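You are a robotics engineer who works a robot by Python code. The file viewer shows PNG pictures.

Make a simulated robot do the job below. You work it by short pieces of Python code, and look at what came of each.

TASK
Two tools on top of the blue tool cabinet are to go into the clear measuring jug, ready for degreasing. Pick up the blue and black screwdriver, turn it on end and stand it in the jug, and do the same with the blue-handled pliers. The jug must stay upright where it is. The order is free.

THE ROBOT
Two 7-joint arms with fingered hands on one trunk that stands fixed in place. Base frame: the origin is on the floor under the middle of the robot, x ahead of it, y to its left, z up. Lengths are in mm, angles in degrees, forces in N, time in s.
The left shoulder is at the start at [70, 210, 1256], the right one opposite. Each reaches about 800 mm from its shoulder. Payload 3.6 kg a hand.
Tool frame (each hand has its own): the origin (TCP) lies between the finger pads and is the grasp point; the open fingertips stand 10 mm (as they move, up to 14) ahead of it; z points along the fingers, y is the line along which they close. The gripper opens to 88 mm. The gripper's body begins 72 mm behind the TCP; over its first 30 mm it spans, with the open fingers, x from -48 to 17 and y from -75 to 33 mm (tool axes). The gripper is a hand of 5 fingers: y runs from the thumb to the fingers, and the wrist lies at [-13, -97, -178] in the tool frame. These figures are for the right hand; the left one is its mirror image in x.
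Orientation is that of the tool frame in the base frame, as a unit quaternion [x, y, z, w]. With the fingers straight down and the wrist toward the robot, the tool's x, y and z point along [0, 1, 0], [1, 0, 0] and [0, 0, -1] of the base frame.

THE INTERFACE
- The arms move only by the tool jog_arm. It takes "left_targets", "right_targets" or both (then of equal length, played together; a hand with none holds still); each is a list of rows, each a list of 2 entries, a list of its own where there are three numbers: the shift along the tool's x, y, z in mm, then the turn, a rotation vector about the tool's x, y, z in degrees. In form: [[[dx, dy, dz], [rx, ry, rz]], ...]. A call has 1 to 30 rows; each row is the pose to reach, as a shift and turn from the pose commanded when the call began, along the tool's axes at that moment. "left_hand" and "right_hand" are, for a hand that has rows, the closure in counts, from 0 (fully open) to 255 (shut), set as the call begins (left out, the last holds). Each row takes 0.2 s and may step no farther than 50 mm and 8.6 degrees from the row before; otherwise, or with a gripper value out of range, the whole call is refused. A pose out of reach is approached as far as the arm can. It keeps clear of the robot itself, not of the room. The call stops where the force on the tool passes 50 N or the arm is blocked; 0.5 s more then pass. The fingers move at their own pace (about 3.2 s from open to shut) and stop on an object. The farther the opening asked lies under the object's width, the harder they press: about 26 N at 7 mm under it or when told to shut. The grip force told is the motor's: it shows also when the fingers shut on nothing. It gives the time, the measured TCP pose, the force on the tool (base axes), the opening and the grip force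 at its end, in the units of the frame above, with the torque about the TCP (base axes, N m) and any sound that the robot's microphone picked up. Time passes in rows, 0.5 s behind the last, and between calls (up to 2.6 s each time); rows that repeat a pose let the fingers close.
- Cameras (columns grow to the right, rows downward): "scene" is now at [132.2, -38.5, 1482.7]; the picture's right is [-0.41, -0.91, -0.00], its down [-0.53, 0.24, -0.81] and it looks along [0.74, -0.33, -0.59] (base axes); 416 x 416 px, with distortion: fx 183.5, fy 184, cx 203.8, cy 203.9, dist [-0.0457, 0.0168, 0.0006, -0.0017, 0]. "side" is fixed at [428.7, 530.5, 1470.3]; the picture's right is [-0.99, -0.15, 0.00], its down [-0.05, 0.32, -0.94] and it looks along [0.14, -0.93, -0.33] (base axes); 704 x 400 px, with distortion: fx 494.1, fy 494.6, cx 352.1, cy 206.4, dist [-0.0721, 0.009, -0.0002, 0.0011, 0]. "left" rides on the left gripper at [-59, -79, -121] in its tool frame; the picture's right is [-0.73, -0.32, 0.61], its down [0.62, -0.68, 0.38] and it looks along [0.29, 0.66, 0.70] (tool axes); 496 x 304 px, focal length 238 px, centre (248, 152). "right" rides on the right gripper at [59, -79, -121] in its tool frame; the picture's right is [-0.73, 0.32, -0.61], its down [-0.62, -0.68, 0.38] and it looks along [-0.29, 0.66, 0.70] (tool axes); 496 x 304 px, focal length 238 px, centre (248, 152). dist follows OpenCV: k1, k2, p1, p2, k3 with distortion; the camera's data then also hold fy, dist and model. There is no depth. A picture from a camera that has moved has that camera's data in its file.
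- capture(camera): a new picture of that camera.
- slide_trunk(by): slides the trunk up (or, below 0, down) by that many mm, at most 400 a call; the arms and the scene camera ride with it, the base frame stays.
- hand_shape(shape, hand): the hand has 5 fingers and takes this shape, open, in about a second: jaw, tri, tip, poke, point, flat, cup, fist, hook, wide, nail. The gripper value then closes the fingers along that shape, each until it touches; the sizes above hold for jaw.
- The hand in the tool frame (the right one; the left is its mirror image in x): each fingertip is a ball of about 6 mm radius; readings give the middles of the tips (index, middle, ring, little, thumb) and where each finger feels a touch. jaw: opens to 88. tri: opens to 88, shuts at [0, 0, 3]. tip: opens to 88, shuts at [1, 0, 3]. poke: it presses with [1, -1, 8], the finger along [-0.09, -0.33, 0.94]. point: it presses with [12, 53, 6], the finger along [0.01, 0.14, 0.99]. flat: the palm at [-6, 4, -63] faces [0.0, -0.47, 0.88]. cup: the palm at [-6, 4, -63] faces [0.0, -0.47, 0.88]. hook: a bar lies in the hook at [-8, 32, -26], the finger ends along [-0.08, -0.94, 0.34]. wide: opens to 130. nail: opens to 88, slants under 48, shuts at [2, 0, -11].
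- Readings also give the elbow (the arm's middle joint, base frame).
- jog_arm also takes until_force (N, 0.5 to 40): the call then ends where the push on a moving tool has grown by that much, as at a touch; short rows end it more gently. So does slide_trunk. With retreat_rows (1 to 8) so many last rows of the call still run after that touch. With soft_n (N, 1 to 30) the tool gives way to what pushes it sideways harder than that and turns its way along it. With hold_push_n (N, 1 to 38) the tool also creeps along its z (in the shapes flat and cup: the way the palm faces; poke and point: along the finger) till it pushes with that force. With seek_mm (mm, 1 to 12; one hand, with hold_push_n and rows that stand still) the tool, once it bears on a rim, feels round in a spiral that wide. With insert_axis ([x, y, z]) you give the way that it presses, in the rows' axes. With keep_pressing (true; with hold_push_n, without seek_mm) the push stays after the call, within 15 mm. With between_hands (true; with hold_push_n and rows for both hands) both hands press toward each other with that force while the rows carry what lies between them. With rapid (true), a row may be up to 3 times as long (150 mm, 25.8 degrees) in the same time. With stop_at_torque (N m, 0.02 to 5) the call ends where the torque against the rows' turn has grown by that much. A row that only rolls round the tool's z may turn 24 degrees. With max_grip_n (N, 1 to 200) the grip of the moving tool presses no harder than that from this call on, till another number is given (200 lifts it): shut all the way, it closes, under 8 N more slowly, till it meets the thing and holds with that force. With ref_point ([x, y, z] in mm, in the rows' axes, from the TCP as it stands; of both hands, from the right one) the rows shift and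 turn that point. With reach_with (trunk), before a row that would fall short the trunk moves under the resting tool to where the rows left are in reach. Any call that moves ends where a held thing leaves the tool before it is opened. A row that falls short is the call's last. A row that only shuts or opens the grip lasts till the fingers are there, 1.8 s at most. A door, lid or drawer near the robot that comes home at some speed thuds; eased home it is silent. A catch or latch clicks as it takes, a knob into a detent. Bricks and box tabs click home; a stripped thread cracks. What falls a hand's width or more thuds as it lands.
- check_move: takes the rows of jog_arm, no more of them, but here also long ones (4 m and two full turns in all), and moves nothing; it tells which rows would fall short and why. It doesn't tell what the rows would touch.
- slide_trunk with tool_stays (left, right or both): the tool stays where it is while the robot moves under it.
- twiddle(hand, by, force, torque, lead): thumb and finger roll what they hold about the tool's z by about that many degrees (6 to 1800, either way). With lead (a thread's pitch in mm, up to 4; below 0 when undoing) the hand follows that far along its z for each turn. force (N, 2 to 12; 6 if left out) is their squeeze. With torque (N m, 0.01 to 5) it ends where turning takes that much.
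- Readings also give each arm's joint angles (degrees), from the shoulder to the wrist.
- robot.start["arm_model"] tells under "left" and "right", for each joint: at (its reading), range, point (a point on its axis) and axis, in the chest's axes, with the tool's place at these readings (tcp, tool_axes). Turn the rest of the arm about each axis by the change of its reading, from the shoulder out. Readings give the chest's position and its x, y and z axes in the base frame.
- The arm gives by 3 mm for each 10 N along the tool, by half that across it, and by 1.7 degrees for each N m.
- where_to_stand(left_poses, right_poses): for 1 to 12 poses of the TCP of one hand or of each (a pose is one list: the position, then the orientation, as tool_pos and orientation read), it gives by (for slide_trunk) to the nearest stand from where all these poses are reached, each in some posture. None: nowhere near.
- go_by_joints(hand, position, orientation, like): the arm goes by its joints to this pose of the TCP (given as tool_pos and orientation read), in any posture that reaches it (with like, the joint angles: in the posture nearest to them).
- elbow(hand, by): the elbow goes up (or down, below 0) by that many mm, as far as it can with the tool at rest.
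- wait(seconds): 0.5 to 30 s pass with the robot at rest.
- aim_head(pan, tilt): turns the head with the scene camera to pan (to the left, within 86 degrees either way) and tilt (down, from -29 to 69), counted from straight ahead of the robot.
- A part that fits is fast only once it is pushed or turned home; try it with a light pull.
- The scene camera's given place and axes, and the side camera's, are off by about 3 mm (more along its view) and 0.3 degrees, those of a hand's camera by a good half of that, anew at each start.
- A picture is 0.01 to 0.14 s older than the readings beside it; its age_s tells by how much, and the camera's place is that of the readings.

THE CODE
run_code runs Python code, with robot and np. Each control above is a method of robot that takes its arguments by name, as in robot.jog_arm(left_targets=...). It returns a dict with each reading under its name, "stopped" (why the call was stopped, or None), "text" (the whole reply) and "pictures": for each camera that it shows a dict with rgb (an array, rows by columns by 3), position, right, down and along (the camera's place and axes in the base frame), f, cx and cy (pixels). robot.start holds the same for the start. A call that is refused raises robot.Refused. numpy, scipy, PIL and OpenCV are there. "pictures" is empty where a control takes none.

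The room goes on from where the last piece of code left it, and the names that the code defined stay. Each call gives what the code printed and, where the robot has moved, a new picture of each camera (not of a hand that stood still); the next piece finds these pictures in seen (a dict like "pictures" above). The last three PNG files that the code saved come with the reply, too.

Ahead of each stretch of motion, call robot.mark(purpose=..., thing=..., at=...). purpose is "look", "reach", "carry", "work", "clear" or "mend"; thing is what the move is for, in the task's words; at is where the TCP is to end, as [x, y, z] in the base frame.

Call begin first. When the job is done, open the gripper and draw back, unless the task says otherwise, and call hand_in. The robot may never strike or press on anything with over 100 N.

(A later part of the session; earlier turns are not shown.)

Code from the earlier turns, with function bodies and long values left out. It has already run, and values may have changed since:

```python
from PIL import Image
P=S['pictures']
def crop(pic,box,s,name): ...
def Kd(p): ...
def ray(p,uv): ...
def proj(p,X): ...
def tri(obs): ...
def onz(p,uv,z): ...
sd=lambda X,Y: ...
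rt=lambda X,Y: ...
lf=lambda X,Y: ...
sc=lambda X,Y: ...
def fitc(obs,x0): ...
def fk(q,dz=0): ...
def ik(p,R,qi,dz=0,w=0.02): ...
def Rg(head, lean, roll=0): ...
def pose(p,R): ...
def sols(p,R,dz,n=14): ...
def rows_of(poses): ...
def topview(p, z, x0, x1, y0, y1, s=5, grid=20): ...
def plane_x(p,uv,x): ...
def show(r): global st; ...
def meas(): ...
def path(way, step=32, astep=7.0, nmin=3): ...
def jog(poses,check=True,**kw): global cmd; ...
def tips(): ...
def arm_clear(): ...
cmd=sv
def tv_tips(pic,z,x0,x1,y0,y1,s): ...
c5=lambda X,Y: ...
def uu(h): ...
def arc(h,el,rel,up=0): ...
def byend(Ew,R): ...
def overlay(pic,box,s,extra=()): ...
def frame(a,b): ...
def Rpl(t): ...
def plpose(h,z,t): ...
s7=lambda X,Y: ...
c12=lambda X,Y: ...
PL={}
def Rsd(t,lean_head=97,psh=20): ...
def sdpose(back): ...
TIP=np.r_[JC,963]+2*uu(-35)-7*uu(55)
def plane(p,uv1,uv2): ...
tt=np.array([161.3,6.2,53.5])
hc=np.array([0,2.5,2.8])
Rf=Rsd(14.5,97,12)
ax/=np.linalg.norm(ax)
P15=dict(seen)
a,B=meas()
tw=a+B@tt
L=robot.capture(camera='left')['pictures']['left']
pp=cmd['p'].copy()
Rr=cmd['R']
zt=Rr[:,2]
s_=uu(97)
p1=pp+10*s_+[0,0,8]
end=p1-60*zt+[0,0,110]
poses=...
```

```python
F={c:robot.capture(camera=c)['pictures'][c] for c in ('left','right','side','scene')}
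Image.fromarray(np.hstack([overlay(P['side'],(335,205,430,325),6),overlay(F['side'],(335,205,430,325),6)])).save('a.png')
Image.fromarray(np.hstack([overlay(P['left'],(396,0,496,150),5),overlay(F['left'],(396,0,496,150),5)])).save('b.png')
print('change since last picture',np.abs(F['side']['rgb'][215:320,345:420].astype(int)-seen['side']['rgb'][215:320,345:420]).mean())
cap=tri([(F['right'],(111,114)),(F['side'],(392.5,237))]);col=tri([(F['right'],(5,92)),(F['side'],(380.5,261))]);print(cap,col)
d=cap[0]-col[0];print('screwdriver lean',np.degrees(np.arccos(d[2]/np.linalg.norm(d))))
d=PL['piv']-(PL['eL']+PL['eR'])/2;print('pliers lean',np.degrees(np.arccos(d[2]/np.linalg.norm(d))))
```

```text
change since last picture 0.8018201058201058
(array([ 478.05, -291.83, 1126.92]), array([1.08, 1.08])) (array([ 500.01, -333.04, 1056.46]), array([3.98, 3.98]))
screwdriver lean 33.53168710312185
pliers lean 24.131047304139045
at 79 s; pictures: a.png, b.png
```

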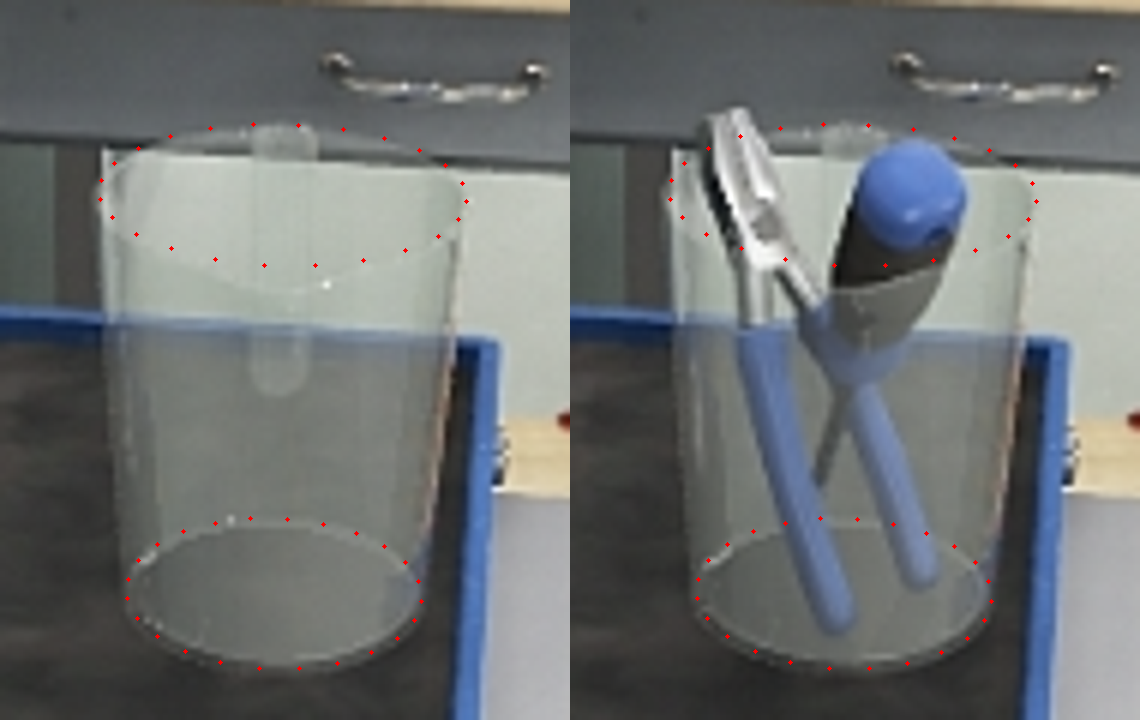

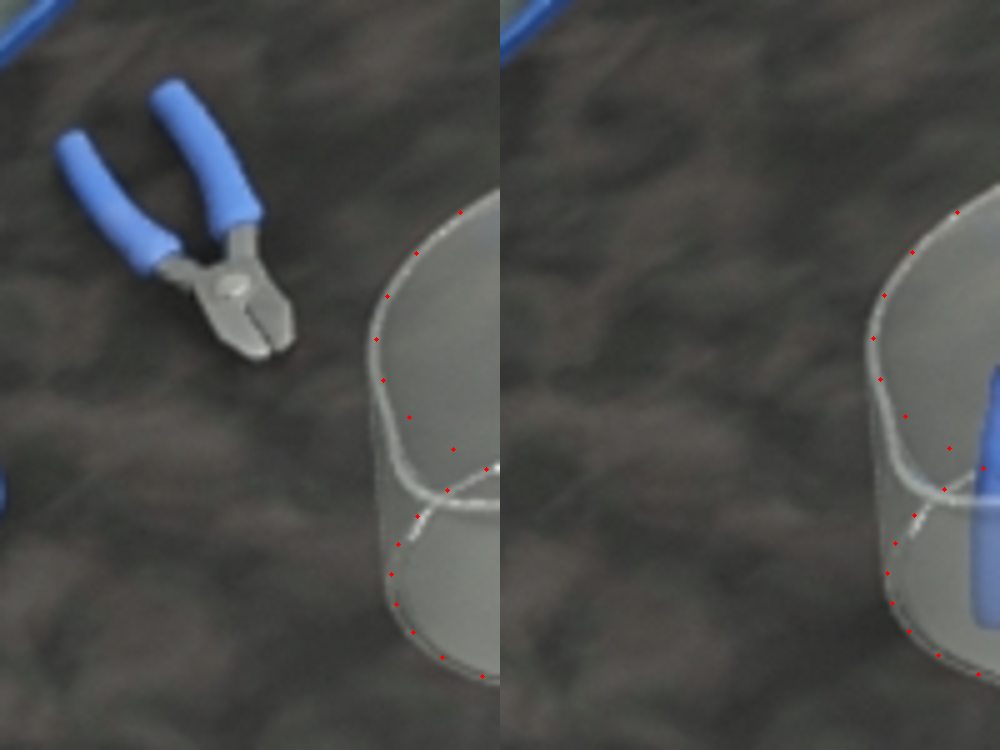

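Request:
hand_in()

```text
Handed in.
```

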